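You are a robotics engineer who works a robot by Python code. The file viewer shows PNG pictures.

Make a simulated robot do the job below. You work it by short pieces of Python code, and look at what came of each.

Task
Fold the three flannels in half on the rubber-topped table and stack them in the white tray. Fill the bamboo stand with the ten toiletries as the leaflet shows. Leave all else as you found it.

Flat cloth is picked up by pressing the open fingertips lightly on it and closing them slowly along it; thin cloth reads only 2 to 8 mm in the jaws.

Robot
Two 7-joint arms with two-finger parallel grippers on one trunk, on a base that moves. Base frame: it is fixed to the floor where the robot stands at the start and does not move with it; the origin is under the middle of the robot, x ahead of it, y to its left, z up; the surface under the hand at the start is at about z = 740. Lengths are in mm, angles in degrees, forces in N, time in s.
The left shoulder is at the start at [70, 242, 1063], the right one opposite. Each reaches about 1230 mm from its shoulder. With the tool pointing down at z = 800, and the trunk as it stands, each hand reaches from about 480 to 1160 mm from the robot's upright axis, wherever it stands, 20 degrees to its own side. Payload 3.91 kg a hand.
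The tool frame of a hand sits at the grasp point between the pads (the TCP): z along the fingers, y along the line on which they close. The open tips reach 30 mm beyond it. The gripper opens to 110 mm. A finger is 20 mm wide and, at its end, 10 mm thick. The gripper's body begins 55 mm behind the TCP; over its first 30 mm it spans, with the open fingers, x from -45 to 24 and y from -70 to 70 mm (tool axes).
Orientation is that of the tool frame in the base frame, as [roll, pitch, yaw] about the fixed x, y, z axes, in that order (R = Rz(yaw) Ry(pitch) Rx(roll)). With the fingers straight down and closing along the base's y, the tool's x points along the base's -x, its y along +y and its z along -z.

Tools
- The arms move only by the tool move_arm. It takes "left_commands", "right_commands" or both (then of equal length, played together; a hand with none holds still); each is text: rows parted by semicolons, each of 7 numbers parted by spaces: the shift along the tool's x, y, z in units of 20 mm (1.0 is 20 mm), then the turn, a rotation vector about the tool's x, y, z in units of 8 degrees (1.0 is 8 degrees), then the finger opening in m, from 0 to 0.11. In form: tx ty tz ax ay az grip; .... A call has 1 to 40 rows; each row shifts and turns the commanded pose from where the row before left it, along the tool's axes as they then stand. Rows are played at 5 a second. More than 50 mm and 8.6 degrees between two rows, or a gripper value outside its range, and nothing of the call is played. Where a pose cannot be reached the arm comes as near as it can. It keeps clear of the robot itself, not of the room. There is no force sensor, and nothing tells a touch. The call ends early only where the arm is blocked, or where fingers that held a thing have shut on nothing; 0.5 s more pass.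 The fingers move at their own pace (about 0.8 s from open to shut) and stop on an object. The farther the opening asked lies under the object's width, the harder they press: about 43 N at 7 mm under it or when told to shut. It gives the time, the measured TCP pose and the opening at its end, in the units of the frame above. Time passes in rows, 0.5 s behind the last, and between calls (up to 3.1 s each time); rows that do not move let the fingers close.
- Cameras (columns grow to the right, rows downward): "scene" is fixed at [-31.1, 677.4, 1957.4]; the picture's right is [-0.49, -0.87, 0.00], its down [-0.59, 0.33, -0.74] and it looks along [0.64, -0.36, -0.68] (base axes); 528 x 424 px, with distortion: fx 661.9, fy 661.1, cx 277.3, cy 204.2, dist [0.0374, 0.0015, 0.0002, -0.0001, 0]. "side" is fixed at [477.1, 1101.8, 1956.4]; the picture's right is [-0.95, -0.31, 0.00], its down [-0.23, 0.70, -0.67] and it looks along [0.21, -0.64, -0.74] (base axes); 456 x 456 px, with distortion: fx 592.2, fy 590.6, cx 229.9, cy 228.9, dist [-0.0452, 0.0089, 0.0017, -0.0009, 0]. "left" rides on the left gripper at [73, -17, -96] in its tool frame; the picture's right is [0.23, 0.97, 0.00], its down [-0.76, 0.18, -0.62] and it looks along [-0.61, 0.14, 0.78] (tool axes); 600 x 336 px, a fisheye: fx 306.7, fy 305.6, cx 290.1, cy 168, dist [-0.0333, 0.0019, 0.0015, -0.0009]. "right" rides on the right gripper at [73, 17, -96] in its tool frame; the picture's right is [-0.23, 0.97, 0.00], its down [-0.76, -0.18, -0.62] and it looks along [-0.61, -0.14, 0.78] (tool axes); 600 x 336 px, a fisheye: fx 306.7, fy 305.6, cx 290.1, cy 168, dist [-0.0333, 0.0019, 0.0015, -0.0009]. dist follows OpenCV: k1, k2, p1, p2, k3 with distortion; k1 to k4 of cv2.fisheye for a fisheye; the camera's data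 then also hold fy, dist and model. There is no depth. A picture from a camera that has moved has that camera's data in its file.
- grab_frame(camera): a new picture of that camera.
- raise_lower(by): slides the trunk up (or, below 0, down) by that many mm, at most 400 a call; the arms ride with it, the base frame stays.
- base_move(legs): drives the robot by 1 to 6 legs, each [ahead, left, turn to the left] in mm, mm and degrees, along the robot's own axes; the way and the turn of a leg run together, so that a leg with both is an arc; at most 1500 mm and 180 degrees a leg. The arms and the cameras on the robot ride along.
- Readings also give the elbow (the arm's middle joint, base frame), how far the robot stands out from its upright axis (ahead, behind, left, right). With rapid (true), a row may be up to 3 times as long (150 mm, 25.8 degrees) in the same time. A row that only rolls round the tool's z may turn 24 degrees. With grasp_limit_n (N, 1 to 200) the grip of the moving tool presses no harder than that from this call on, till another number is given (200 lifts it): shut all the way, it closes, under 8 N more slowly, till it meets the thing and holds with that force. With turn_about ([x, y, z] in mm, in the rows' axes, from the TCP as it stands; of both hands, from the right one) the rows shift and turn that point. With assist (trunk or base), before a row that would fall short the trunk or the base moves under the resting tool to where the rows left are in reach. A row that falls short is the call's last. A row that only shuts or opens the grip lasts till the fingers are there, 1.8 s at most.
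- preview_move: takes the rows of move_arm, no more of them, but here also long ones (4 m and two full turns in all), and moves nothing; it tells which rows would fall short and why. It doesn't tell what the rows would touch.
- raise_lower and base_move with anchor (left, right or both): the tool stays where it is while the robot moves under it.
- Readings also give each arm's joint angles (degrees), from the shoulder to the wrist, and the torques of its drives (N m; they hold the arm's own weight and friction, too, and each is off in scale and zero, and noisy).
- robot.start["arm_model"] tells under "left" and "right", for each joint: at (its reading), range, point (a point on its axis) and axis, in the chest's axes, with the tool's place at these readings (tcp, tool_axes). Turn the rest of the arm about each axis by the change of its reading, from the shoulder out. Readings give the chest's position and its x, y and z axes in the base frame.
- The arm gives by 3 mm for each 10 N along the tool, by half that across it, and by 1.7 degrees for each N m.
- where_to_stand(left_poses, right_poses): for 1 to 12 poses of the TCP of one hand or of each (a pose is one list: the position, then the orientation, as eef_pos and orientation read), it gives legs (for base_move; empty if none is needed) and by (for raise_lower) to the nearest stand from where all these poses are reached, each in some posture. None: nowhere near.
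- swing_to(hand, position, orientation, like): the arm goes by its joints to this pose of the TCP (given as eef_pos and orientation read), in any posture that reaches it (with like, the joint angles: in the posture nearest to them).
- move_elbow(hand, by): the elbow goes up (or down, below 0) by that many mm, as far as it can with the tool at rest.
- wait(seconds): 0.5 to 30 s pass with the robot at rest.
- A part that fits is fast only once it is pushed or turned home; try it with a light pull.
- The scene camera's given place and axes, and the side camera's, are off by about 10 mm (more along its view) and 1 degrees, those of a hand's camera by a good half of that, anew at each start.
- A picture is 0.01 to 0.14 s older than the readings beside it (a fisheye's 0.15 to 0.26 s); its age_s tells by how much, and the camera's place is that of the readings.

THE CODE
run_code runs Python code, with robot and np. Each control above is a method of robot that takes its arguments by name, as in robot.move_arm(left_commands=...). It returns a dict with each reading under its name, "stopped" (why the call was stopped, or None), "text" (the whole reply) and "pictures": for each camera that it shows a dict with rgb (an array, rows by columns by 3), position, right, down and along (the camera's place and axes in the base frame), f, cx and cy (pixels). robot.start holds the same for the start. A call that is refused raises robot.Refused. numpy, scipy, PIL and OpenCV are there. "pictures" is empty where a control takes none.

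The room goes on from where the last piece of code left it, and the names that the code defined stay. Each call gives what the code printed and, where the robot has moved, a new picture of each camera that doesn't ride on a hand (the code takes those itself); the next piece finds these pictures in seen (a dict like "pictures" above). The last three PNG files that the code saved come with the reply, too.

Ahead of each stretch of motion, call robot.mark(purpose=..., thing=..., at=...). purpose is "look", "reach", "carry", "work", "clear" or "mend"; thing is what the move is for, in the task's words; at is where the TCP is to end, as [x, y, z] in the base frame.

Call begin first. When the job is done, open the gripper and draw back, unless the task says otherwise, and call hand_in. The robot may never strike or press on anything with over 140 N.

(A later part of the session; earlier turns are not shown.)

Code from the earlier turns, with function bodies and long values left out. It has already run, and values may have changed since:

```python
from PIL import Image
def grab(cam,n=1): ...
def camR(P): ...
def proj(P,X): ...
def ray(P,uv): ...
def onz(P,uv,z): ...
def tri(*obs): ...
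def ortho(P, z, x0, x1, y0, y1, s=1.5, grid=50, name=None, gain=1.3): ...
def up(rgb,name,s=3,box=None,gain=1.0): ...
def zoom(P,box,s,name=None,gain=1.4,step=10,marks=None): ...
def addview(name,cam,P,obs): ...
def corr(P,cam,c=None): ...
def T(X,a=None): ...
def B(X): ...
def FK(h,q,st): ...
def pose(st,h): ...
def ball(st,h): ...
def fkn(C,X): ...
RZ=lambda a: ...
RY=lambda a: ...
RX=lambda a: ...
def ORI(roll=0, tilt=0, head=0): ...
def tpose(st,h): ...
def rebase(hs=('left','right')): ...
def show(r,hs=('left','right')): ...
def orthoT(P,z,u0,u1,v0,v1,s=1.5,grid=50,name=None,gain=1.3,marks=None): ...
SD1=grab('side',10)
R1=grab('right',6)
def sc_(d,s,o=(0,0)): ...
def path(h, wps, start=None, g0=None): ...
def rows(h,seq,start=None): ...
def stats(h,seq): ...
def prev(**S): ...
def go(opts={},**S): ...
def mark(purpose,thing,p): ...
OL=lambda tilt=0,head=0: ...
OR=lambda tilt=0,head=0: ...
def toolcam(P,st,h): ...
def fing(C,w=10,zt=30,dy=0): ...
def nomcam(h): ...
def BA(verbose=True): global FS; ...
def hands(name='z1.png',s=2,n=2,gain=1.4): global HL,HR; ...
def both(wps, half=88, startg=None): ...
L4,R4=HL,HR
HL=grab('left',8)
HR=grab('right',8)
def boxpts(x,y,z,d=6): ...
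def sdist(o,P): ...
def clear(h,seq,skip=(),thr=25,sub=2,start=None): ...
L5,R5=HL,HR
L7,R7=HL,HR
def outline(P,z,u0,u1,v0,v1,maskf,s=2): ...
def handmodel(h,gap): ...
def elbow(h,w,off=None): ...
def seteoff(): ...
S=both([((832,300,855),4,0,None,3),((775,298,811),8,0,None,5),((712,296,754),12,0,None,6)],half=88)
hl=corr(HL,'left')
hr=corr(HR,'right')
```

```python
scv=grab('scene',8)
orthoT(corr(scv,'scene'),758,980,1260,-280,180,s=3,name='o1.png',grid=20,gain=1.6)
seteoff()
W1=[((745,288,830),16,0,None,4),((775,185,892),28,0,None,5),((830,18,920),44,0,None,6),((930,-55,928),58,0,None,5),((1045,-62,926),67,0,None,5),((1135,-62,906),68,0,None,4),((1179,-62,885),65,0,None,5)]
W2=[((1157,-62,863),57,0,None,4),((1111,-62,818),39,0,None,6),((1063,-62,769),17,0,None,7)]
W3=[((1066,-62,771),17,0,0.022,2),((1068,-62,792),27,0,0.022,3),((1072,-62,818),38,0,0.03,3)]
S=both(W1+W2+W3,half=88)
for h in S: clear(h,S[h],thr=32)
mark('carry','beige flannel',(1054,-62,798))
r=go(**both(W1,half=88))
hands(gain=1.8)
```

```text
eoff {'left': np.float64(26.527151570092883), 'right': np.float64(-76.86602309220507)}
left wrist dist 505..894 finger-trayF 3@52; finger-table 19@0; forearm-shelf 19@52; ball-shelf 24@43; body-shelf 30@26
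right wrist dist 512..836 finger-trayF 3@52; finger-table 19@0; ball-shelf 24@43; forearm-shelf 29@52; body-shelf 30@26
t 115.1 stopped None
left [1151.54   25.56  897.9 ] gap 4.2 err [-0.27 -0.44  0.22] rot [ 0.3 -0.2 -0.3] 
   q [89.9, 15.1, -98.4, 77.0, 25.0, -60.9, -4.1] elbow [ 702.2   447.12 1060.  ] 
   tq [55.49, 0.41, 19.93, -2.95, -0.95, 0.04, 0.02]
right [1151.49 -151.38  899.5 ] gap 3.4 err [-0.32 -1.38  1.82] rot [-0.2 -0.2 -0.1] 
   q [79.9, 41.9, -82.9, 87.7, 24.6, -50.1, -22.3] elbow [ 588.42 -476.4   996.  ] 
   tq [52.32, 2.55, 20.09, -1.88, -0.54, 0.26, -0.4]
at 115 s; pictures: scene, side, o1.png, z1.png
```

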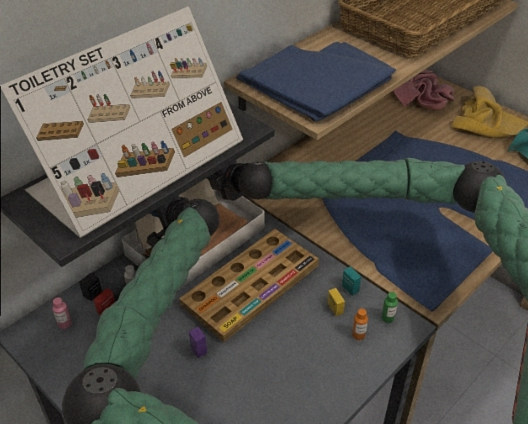

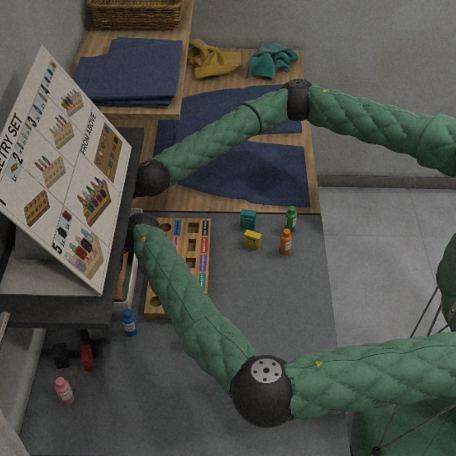

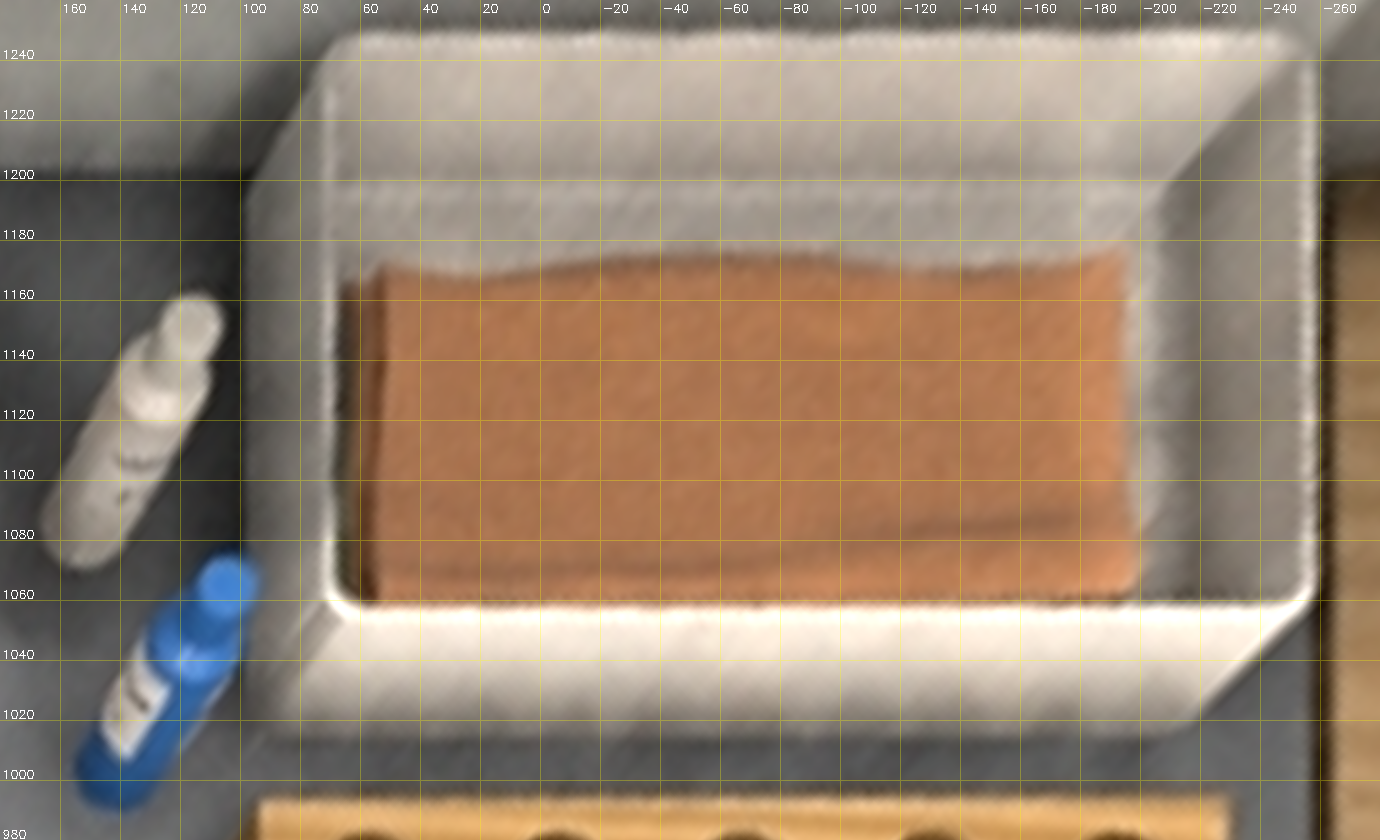

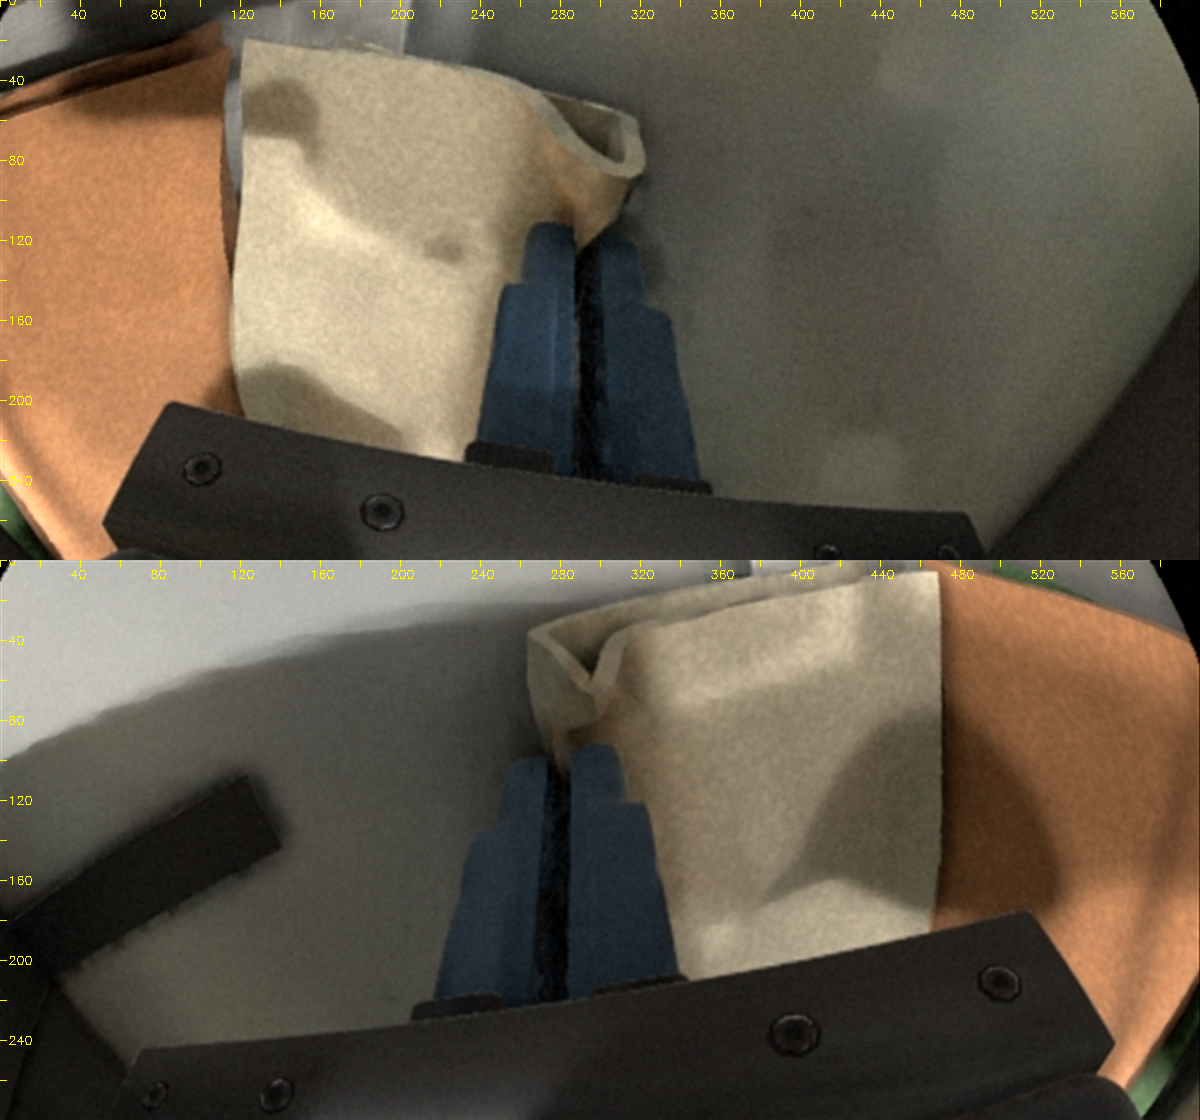

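```python
hands(gain=1.8,n=2)
hl=corr(HL,'left');hr=corr(HR,'right')
```

```text
at 115 s; pictures: z1.png
```

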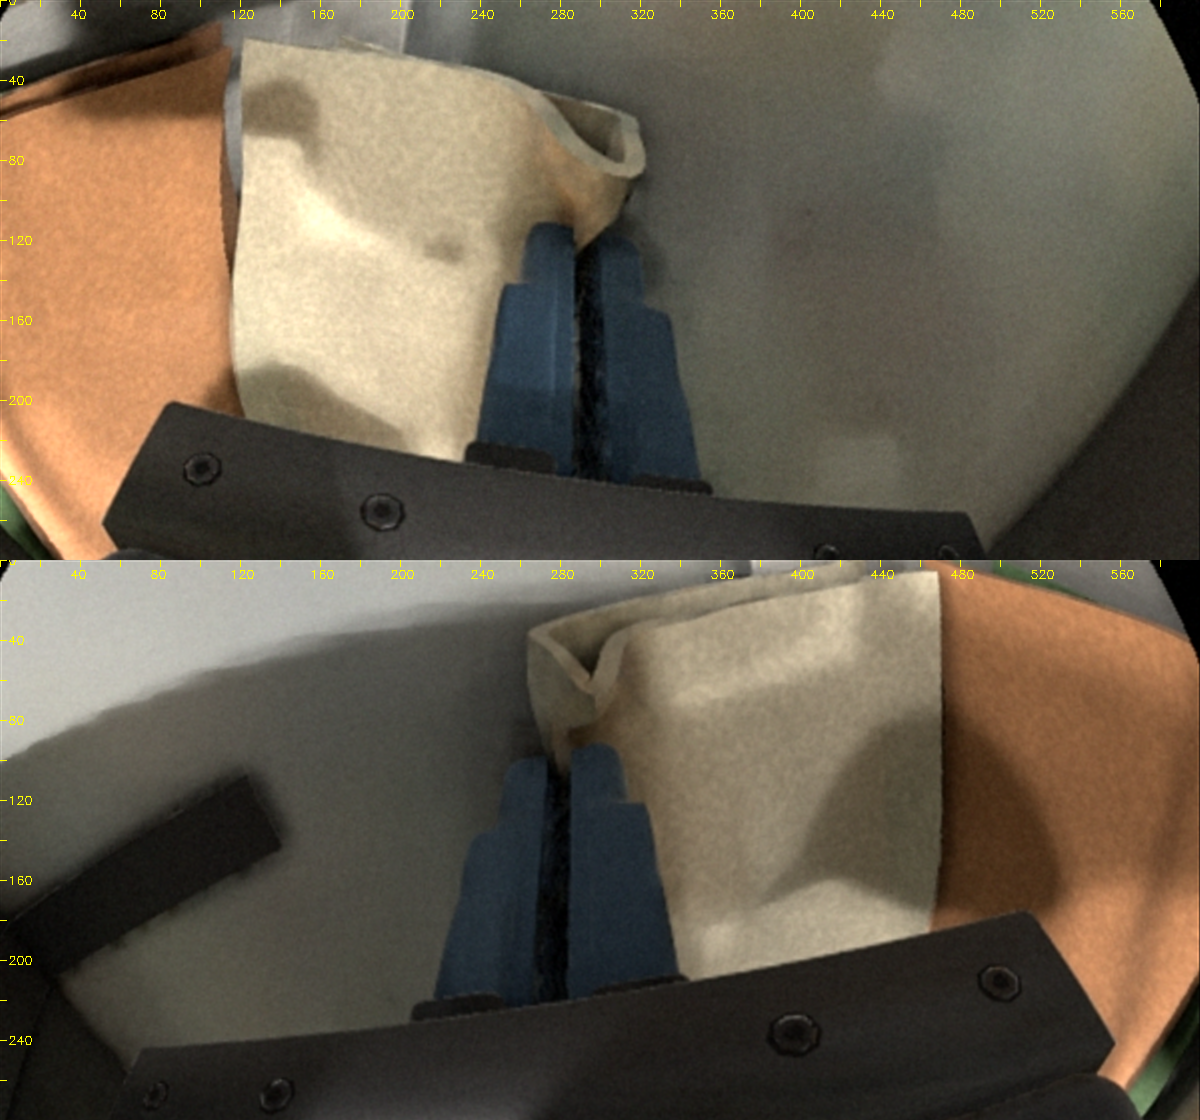

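```python
def onv(P,uv,v):
    r_=T(ray(P,uv));o=T(P['position']);t=(v-o[1])/r_[:,1];return np.squeeze(o+r_*t[:,None])
for z in(755,762,770,780,790): print(z,T(onz(hl,[(121.5,20),(168,18)],z)).ravel(),T(onz(hr,[(468.5,6),(470,100)],z)).ravel())
scv=grab('scene',8);zoom(scv,(110,170,280,300),7,'z2.png',gain=2.2)
L13=grab('left',8);R13=grab('right',8)
Image.fromarray(np.hstack([zoom(L13,(70,0,230,200),5,gain=1.6),zoom(R13,(370,0,530,200),5,gain=1.8)])).save('z1.png')
```

```text
755 [1178.63   57.57  755.   1223.85   51.26  755.  ] [1172.48 -181.51  755.   1169.73 -114.45  755.  ]
762 [1173.49   59.42  762.   1216.83   53.37  762.  ] [1167.81 -182.91  762.   1165.17 -118.62  762.  ]
770 [1167.61   61.53  770.   1208.81   55.78  770.  ] [1162.46 -184.51  770.   1159.96 -123.38  770.  ]
780 [1160.27   64.16  780.   1198.79   58.79  780.  ] [1155.79 -186.51  780.   1153.44 -129.32  780.  ]
790 [1152.92   66.8   790.   1188.76   61.8   790.  ] [1149.11 -188.51  790.   1146.93 -135.27  790.  ]
at 115 s; pictures: z2.png, z1.png
```

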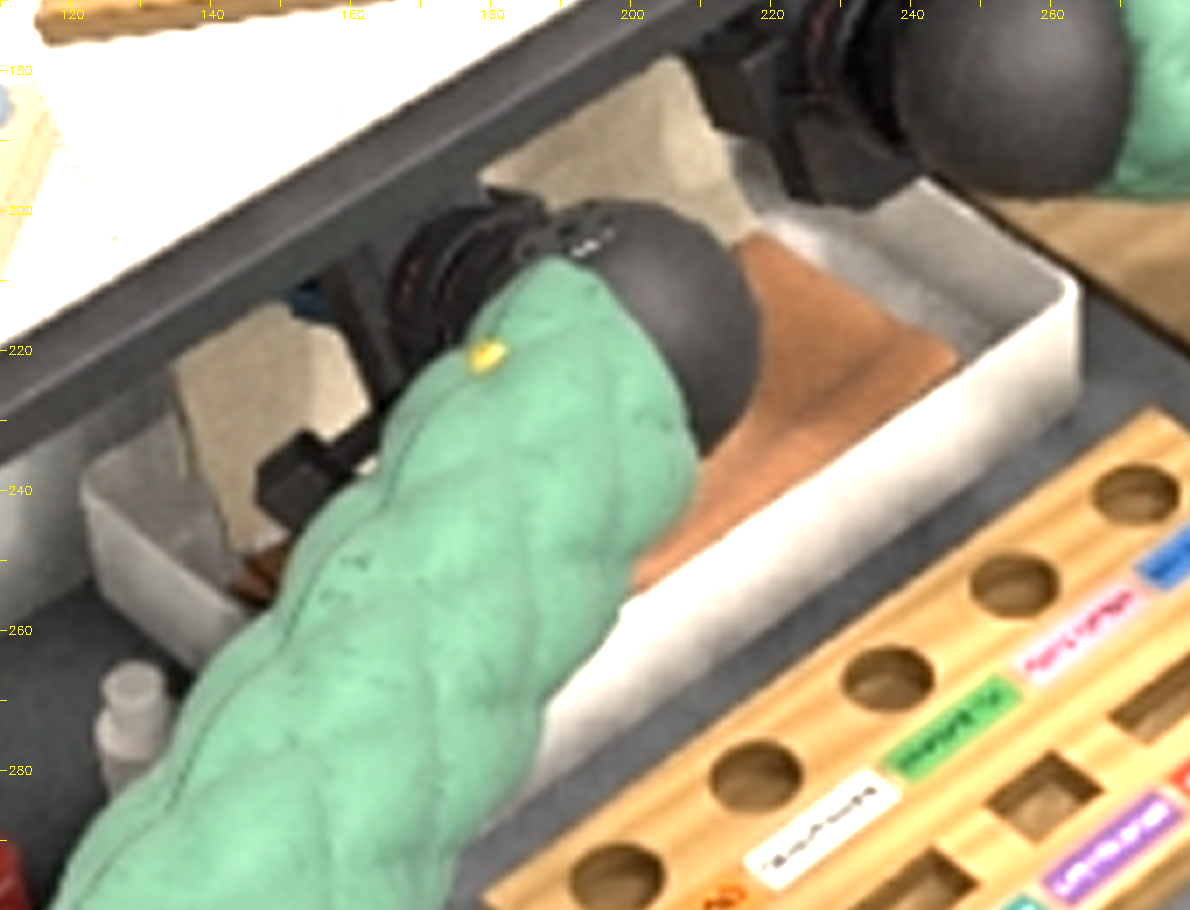

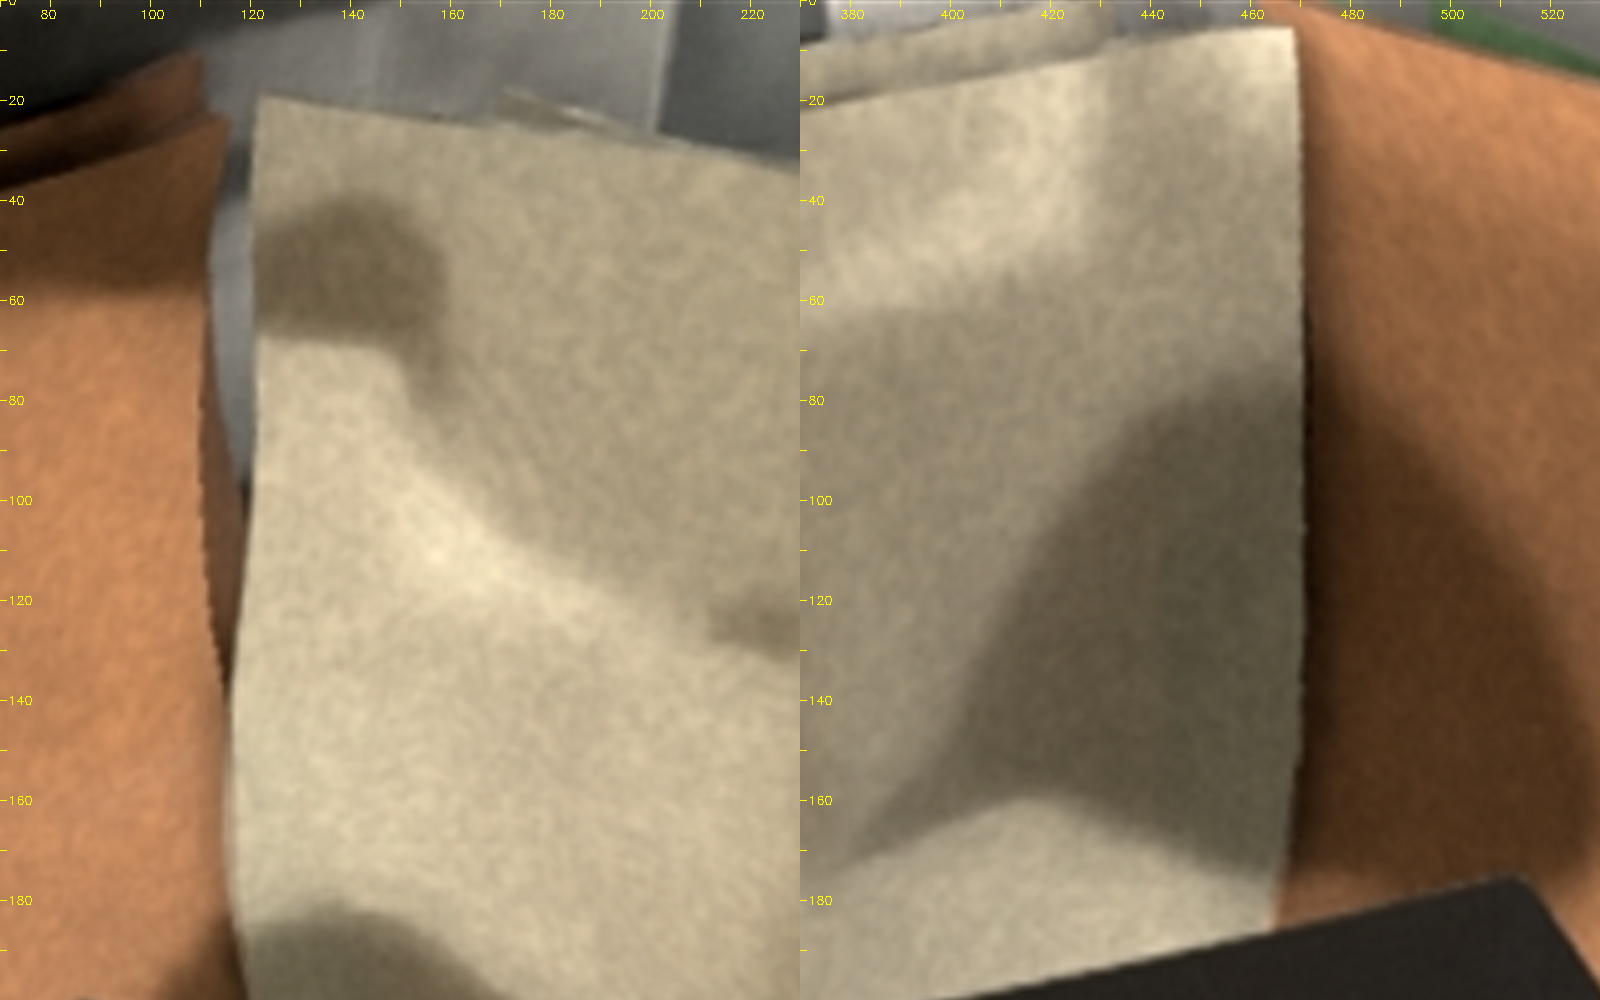

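```python
mark('carry','beige flannel',(1054,-62,798))
S=both([((1183,-62,898),68,0,None,3)],half=88)
for h in S: clear(h,S[h],thr=32)
r=go(**S)
hands(gain=1.8,n=2)
```

```text
left wrist dist 868..869 forearm-shelf 26@2; ball-shelf 31@2
right wrist dist 811..811 ball-shelf 31@2
t 116.2 stopped None
left [1155.02   25.34  908.8 ] gap 4.2 err [-0.16 -0.66 -0.44] rot [ 0.3  0.2 -0.3] 
   q [91.2, 15.0, -99.7, 77.1, 22.9, -60.5, -2.0] elbow [ 701.91  446.17 1068.  ] 
   tq [56.91, 0.07, 20.46, -3.46, -0.87, -0.03, -0.1]
right [1155.32 -151.49  909.9 ] gap 3.4 err [ 0.14 -1.49  0.66] rot [ 0.1 -0.1 -0.1] 
   q [80.1, 41.9, -82.8, 87.8, 21.5, -49.2, -20.1] elbow [ 588.42 -476.4   995.  ] 
   tq [53.82, 2.1, 21.56, -1.72, -0.18, 0.21, -0.91]
at 117 s; pictures: scene, side, z1.png
```

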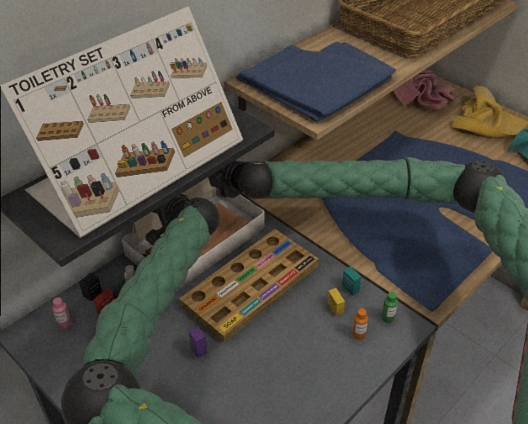

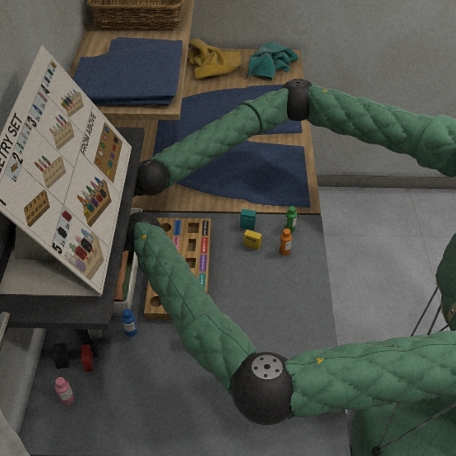

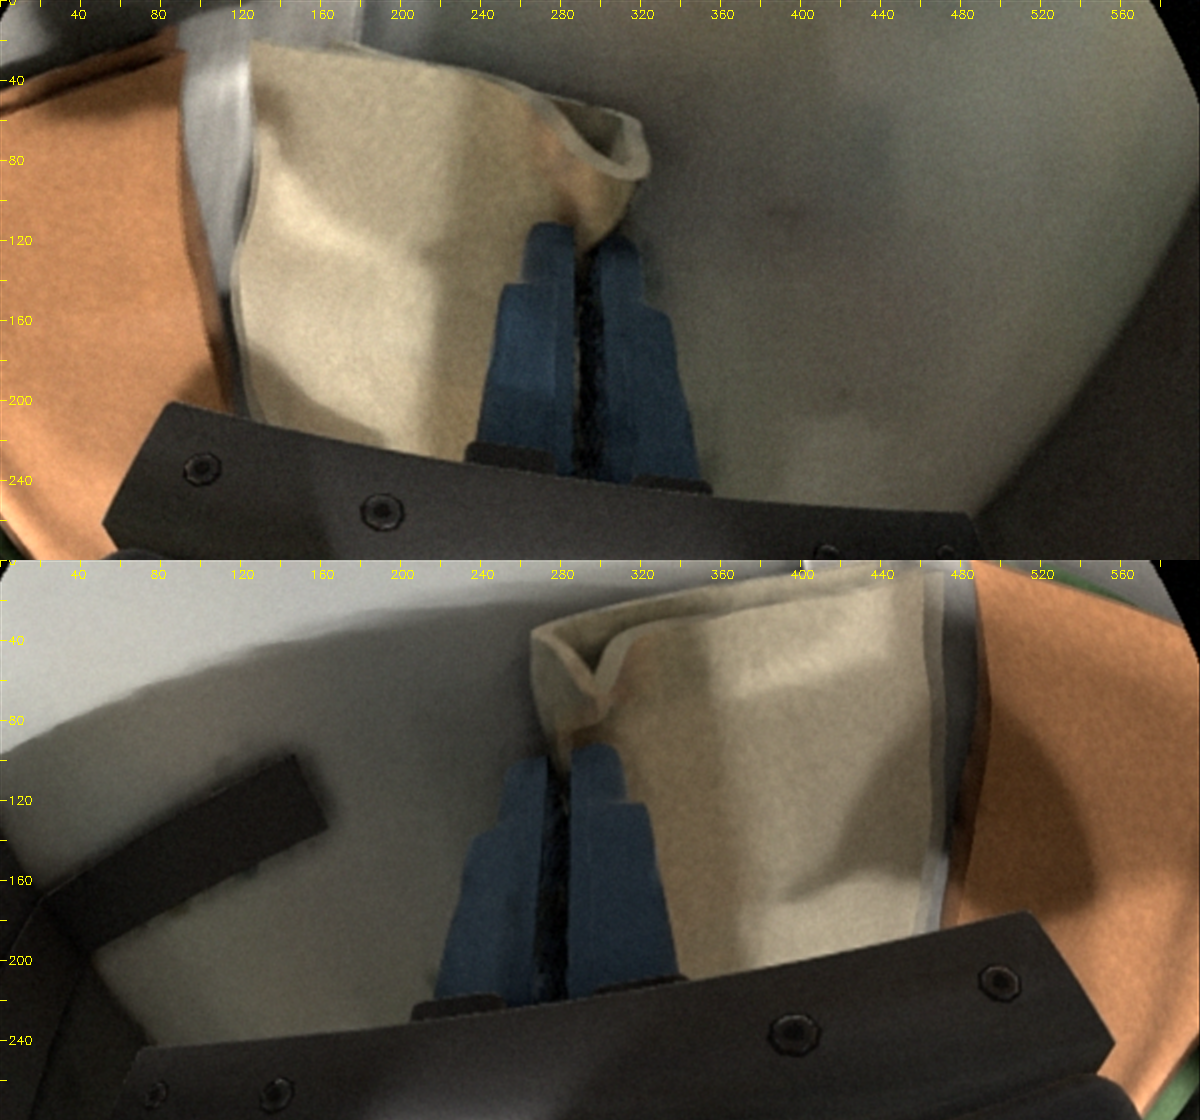

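```python
W2=[((1180,-62,884),65,0,None,3),((1156,-62,863),57,0,None,4),((1110,-62,818),39,0,None,6),((1063,-62,769),17,0,None,7)]
r=go(**both(W2,half=88))
hands(gain=1.8,n=3)
hl=corr(HL,'left');hr=corr(HR,'right')
Image.fromarray(np.hstack([orthoT(hl,763,1010,1230,-40,110,s=4,grid=20,gain=2),orthoT(hr,763,1010,1230,-230,-80,s=4,grid=20,gain=2)])).save('o1.png')
```

```text
t 122.8 stopped None
left [1054.3   26.3  797.8] gap 4.0 err [0.07 0.3  0.11] rot [ 0.2 -0.2 -0.1] 
   q [86.0, 14.2, -92.4, 73.3, 71.5, -76.9, -28.1] elbow [ 702.47  437.64 1030.  ] 
   tq [54.42, -0.26, 18.81, -1.48, -0.26, 0.0, -0.01]
right [1054.07 -150.9   798.6 ] gap 3.4 err [-0.16 -0.9   0.91] rot [ 0.2 -0.2 -0. ] 
   q [82.5, 40.5, -86.8, 84.3, 71.9, -74.9, -44.5] elbow [ 598.88 -465.98 1015.  ] 
   tq [51.5, 1.42, 17.72, -3.26, -0.09, -0.04, -0.52]
at 123 s; pictures: scene, side, z1.png, o1.png
```

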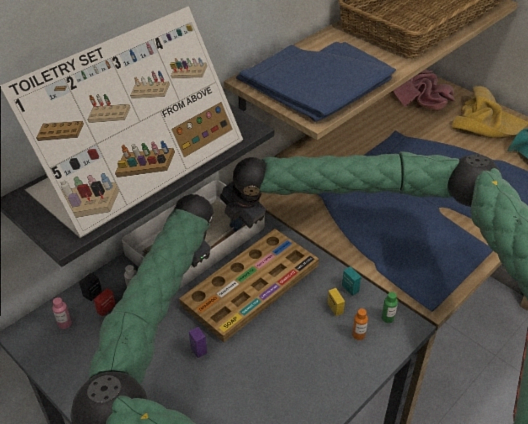

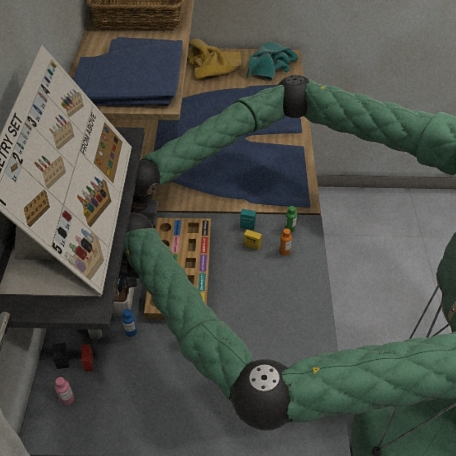

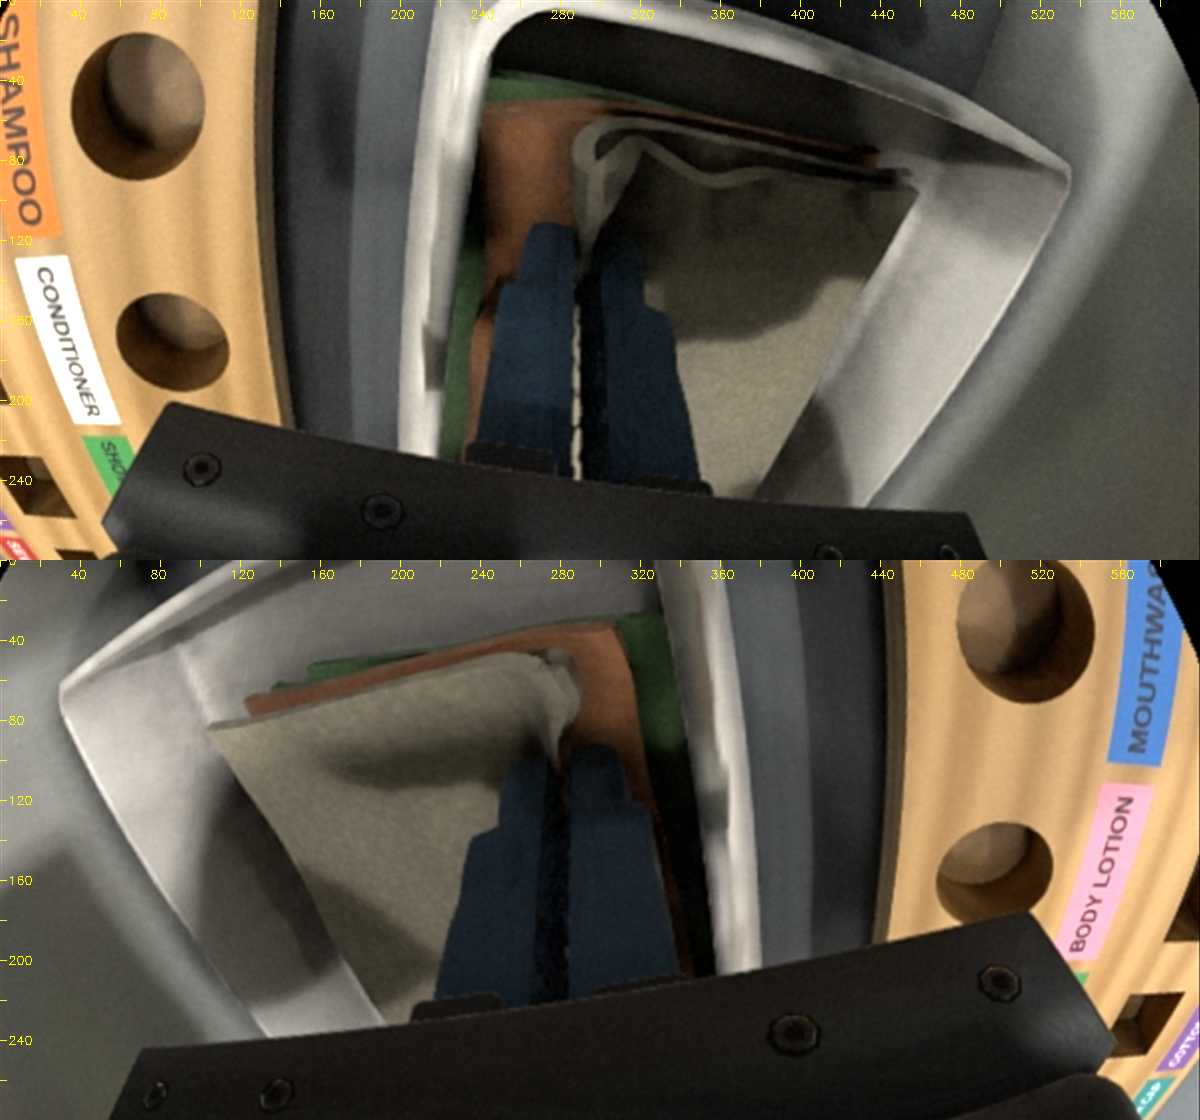

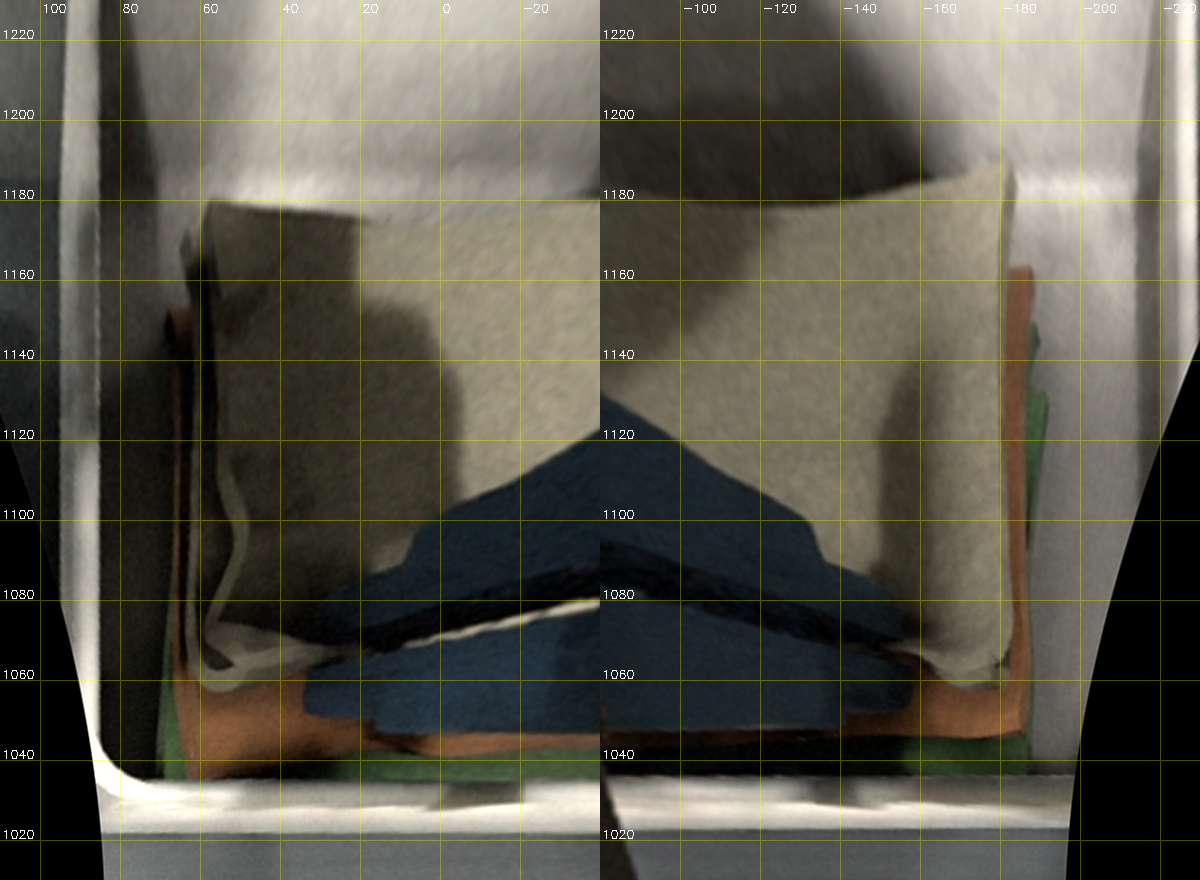

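```python
seteoff()
W3=[((1066,-62,771),17,0,0.022,2),((1068,-62,792),27,0,0.022,3),((1072,-62,820),38,0,0.03,4)]
S=both(W3,half=88)
for h in S: clear(h,S[h],thr=25)
mark('clear','beige flannel',(1054,-62,844))
r=go(**S)
hands(gain=1.8,n=4)
hl=corr(HL,'left');hr=corr(HR,'right')
Image.fromarray(np.hstack([orthoT(hl,764,1010,1230,-40,110,s=4,grid=20,gain=2),orthoT(hr,764,1010,1230,-230,-80,s=4,grid=20,gain=2)])).save('o1.png')
```

```text
eoff {'left': np.float64(9.193313335955963), 'right': np.float64(-5.766536664044224)}
left wrist dist 828..890 finger-trayF 3@2; forearm-shelf 21@1; finger-table 21@1
right wrist dist 768..834 finger-trayF 3@2; forearm-wshelf 20@1; finger-table 21@1; forearm-shelf 23@1
t 125.3 stopped None
left [1053.06   26.36  843.8 ] gap 30.0 err [-0.47  0.36  0.16] rot [ 0.2  0.1 -0.1] 
   q [89.4, 17.7, -95.7, 84.5, 52.6, -71.2, -14.7] elbow [ 696.79  470.7  1056.  ] 
   tq [52.57, -0.62, 20.05, -2.05, -0.69, 0.13, -0.03]
right [1053.4 -150.7  844. ] gap 28.3 err [-0.13 -0.7   0.36] rot [ 0.2 -0.3 -0. ] 
   q [83.5, 45.5, -87.4, 95.0, 53.5, -64.4, -32.9] elbow [ 570.17 -502.23 1021.  ] 
   tq [49.45, 1.45, 19.97, -2.36, -0.18, 0.3, -0.52]
at 125 s; pictures: scene, side, z1.png, o1.png
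```

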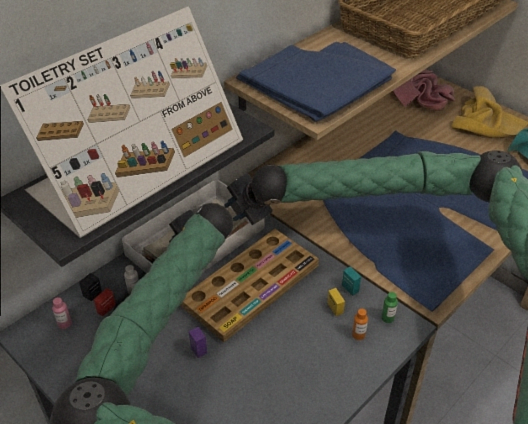

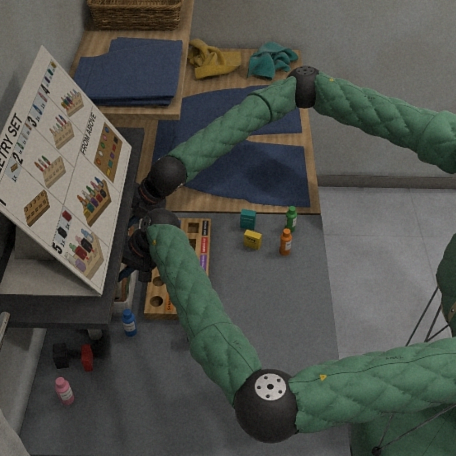

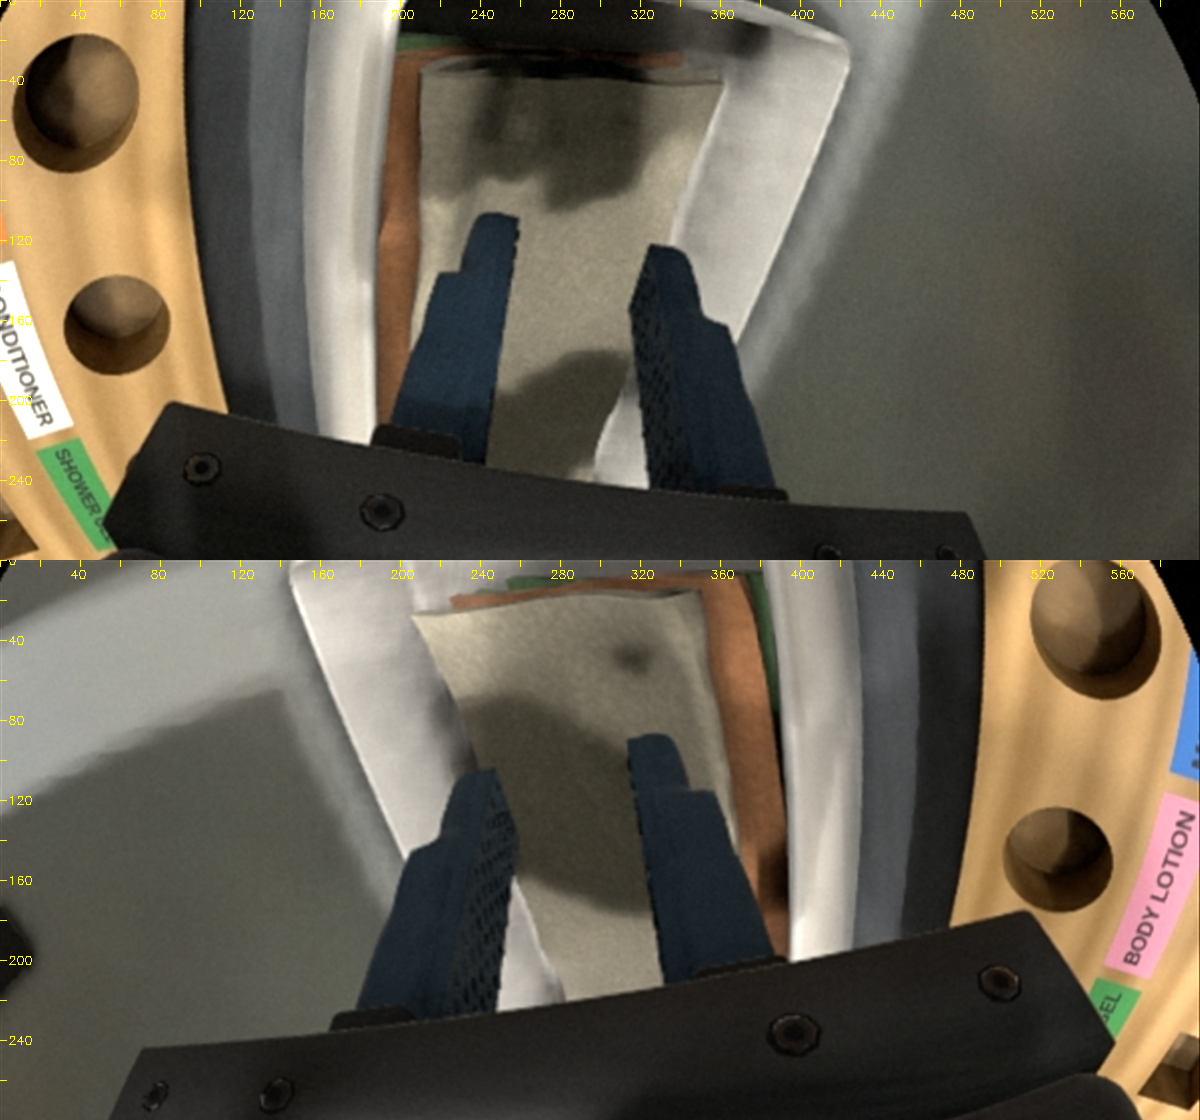

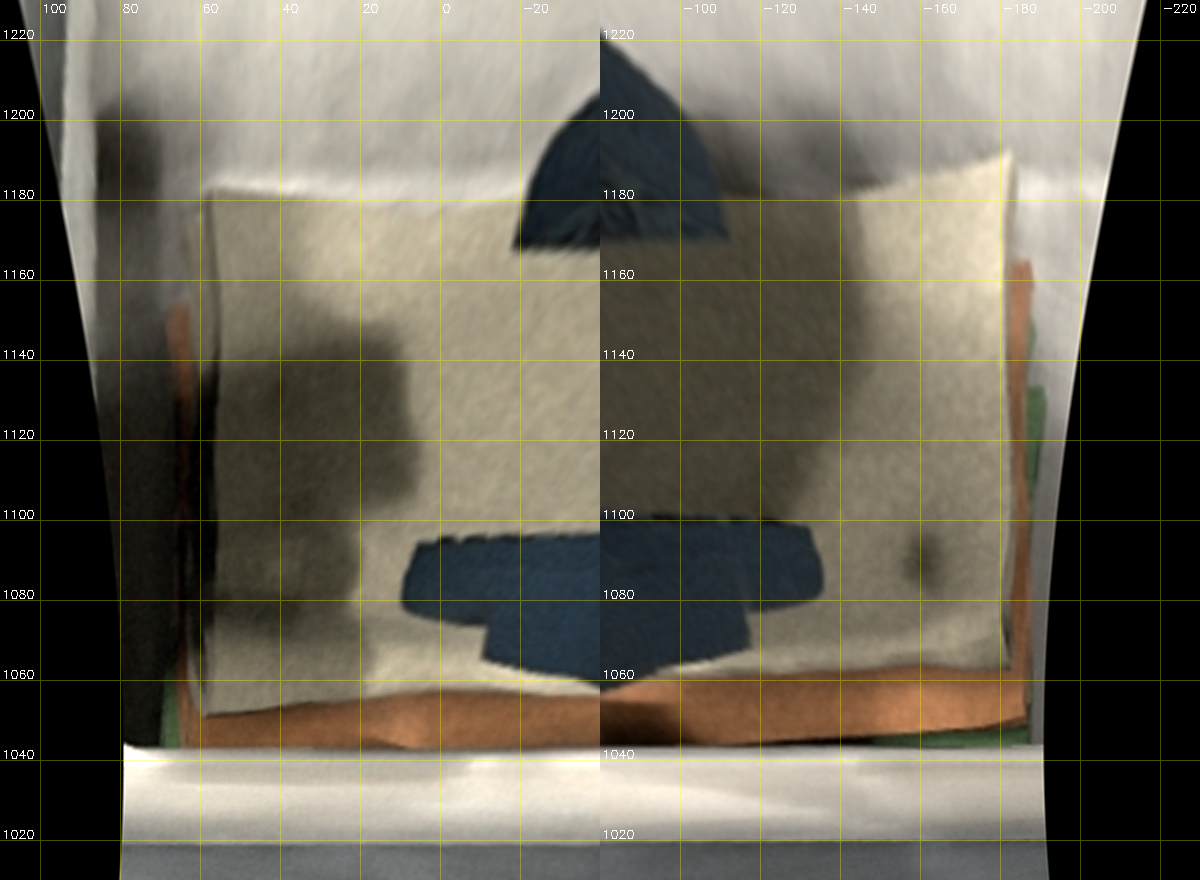

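```python
L14,R14=HL,HR
ZS=768.7
ims=[orthoT(corr(P,h),ZS,825,1000,-235,110,s=2.2,grid=0,gain=1.3) for P,h in((R1,'right'),(L4,'left'),(R4,'right'),(L5,'left'),(R5,'right'),(L7,'left'),(R7,'right'),(SD1,'side'))]
Image.fromarray(np.vstack([np.hstack(ims[i:i+2]) for i in range(0,8,2)])).save('o1.png')
```

```text
at 125 s; pictures: o1.png
```

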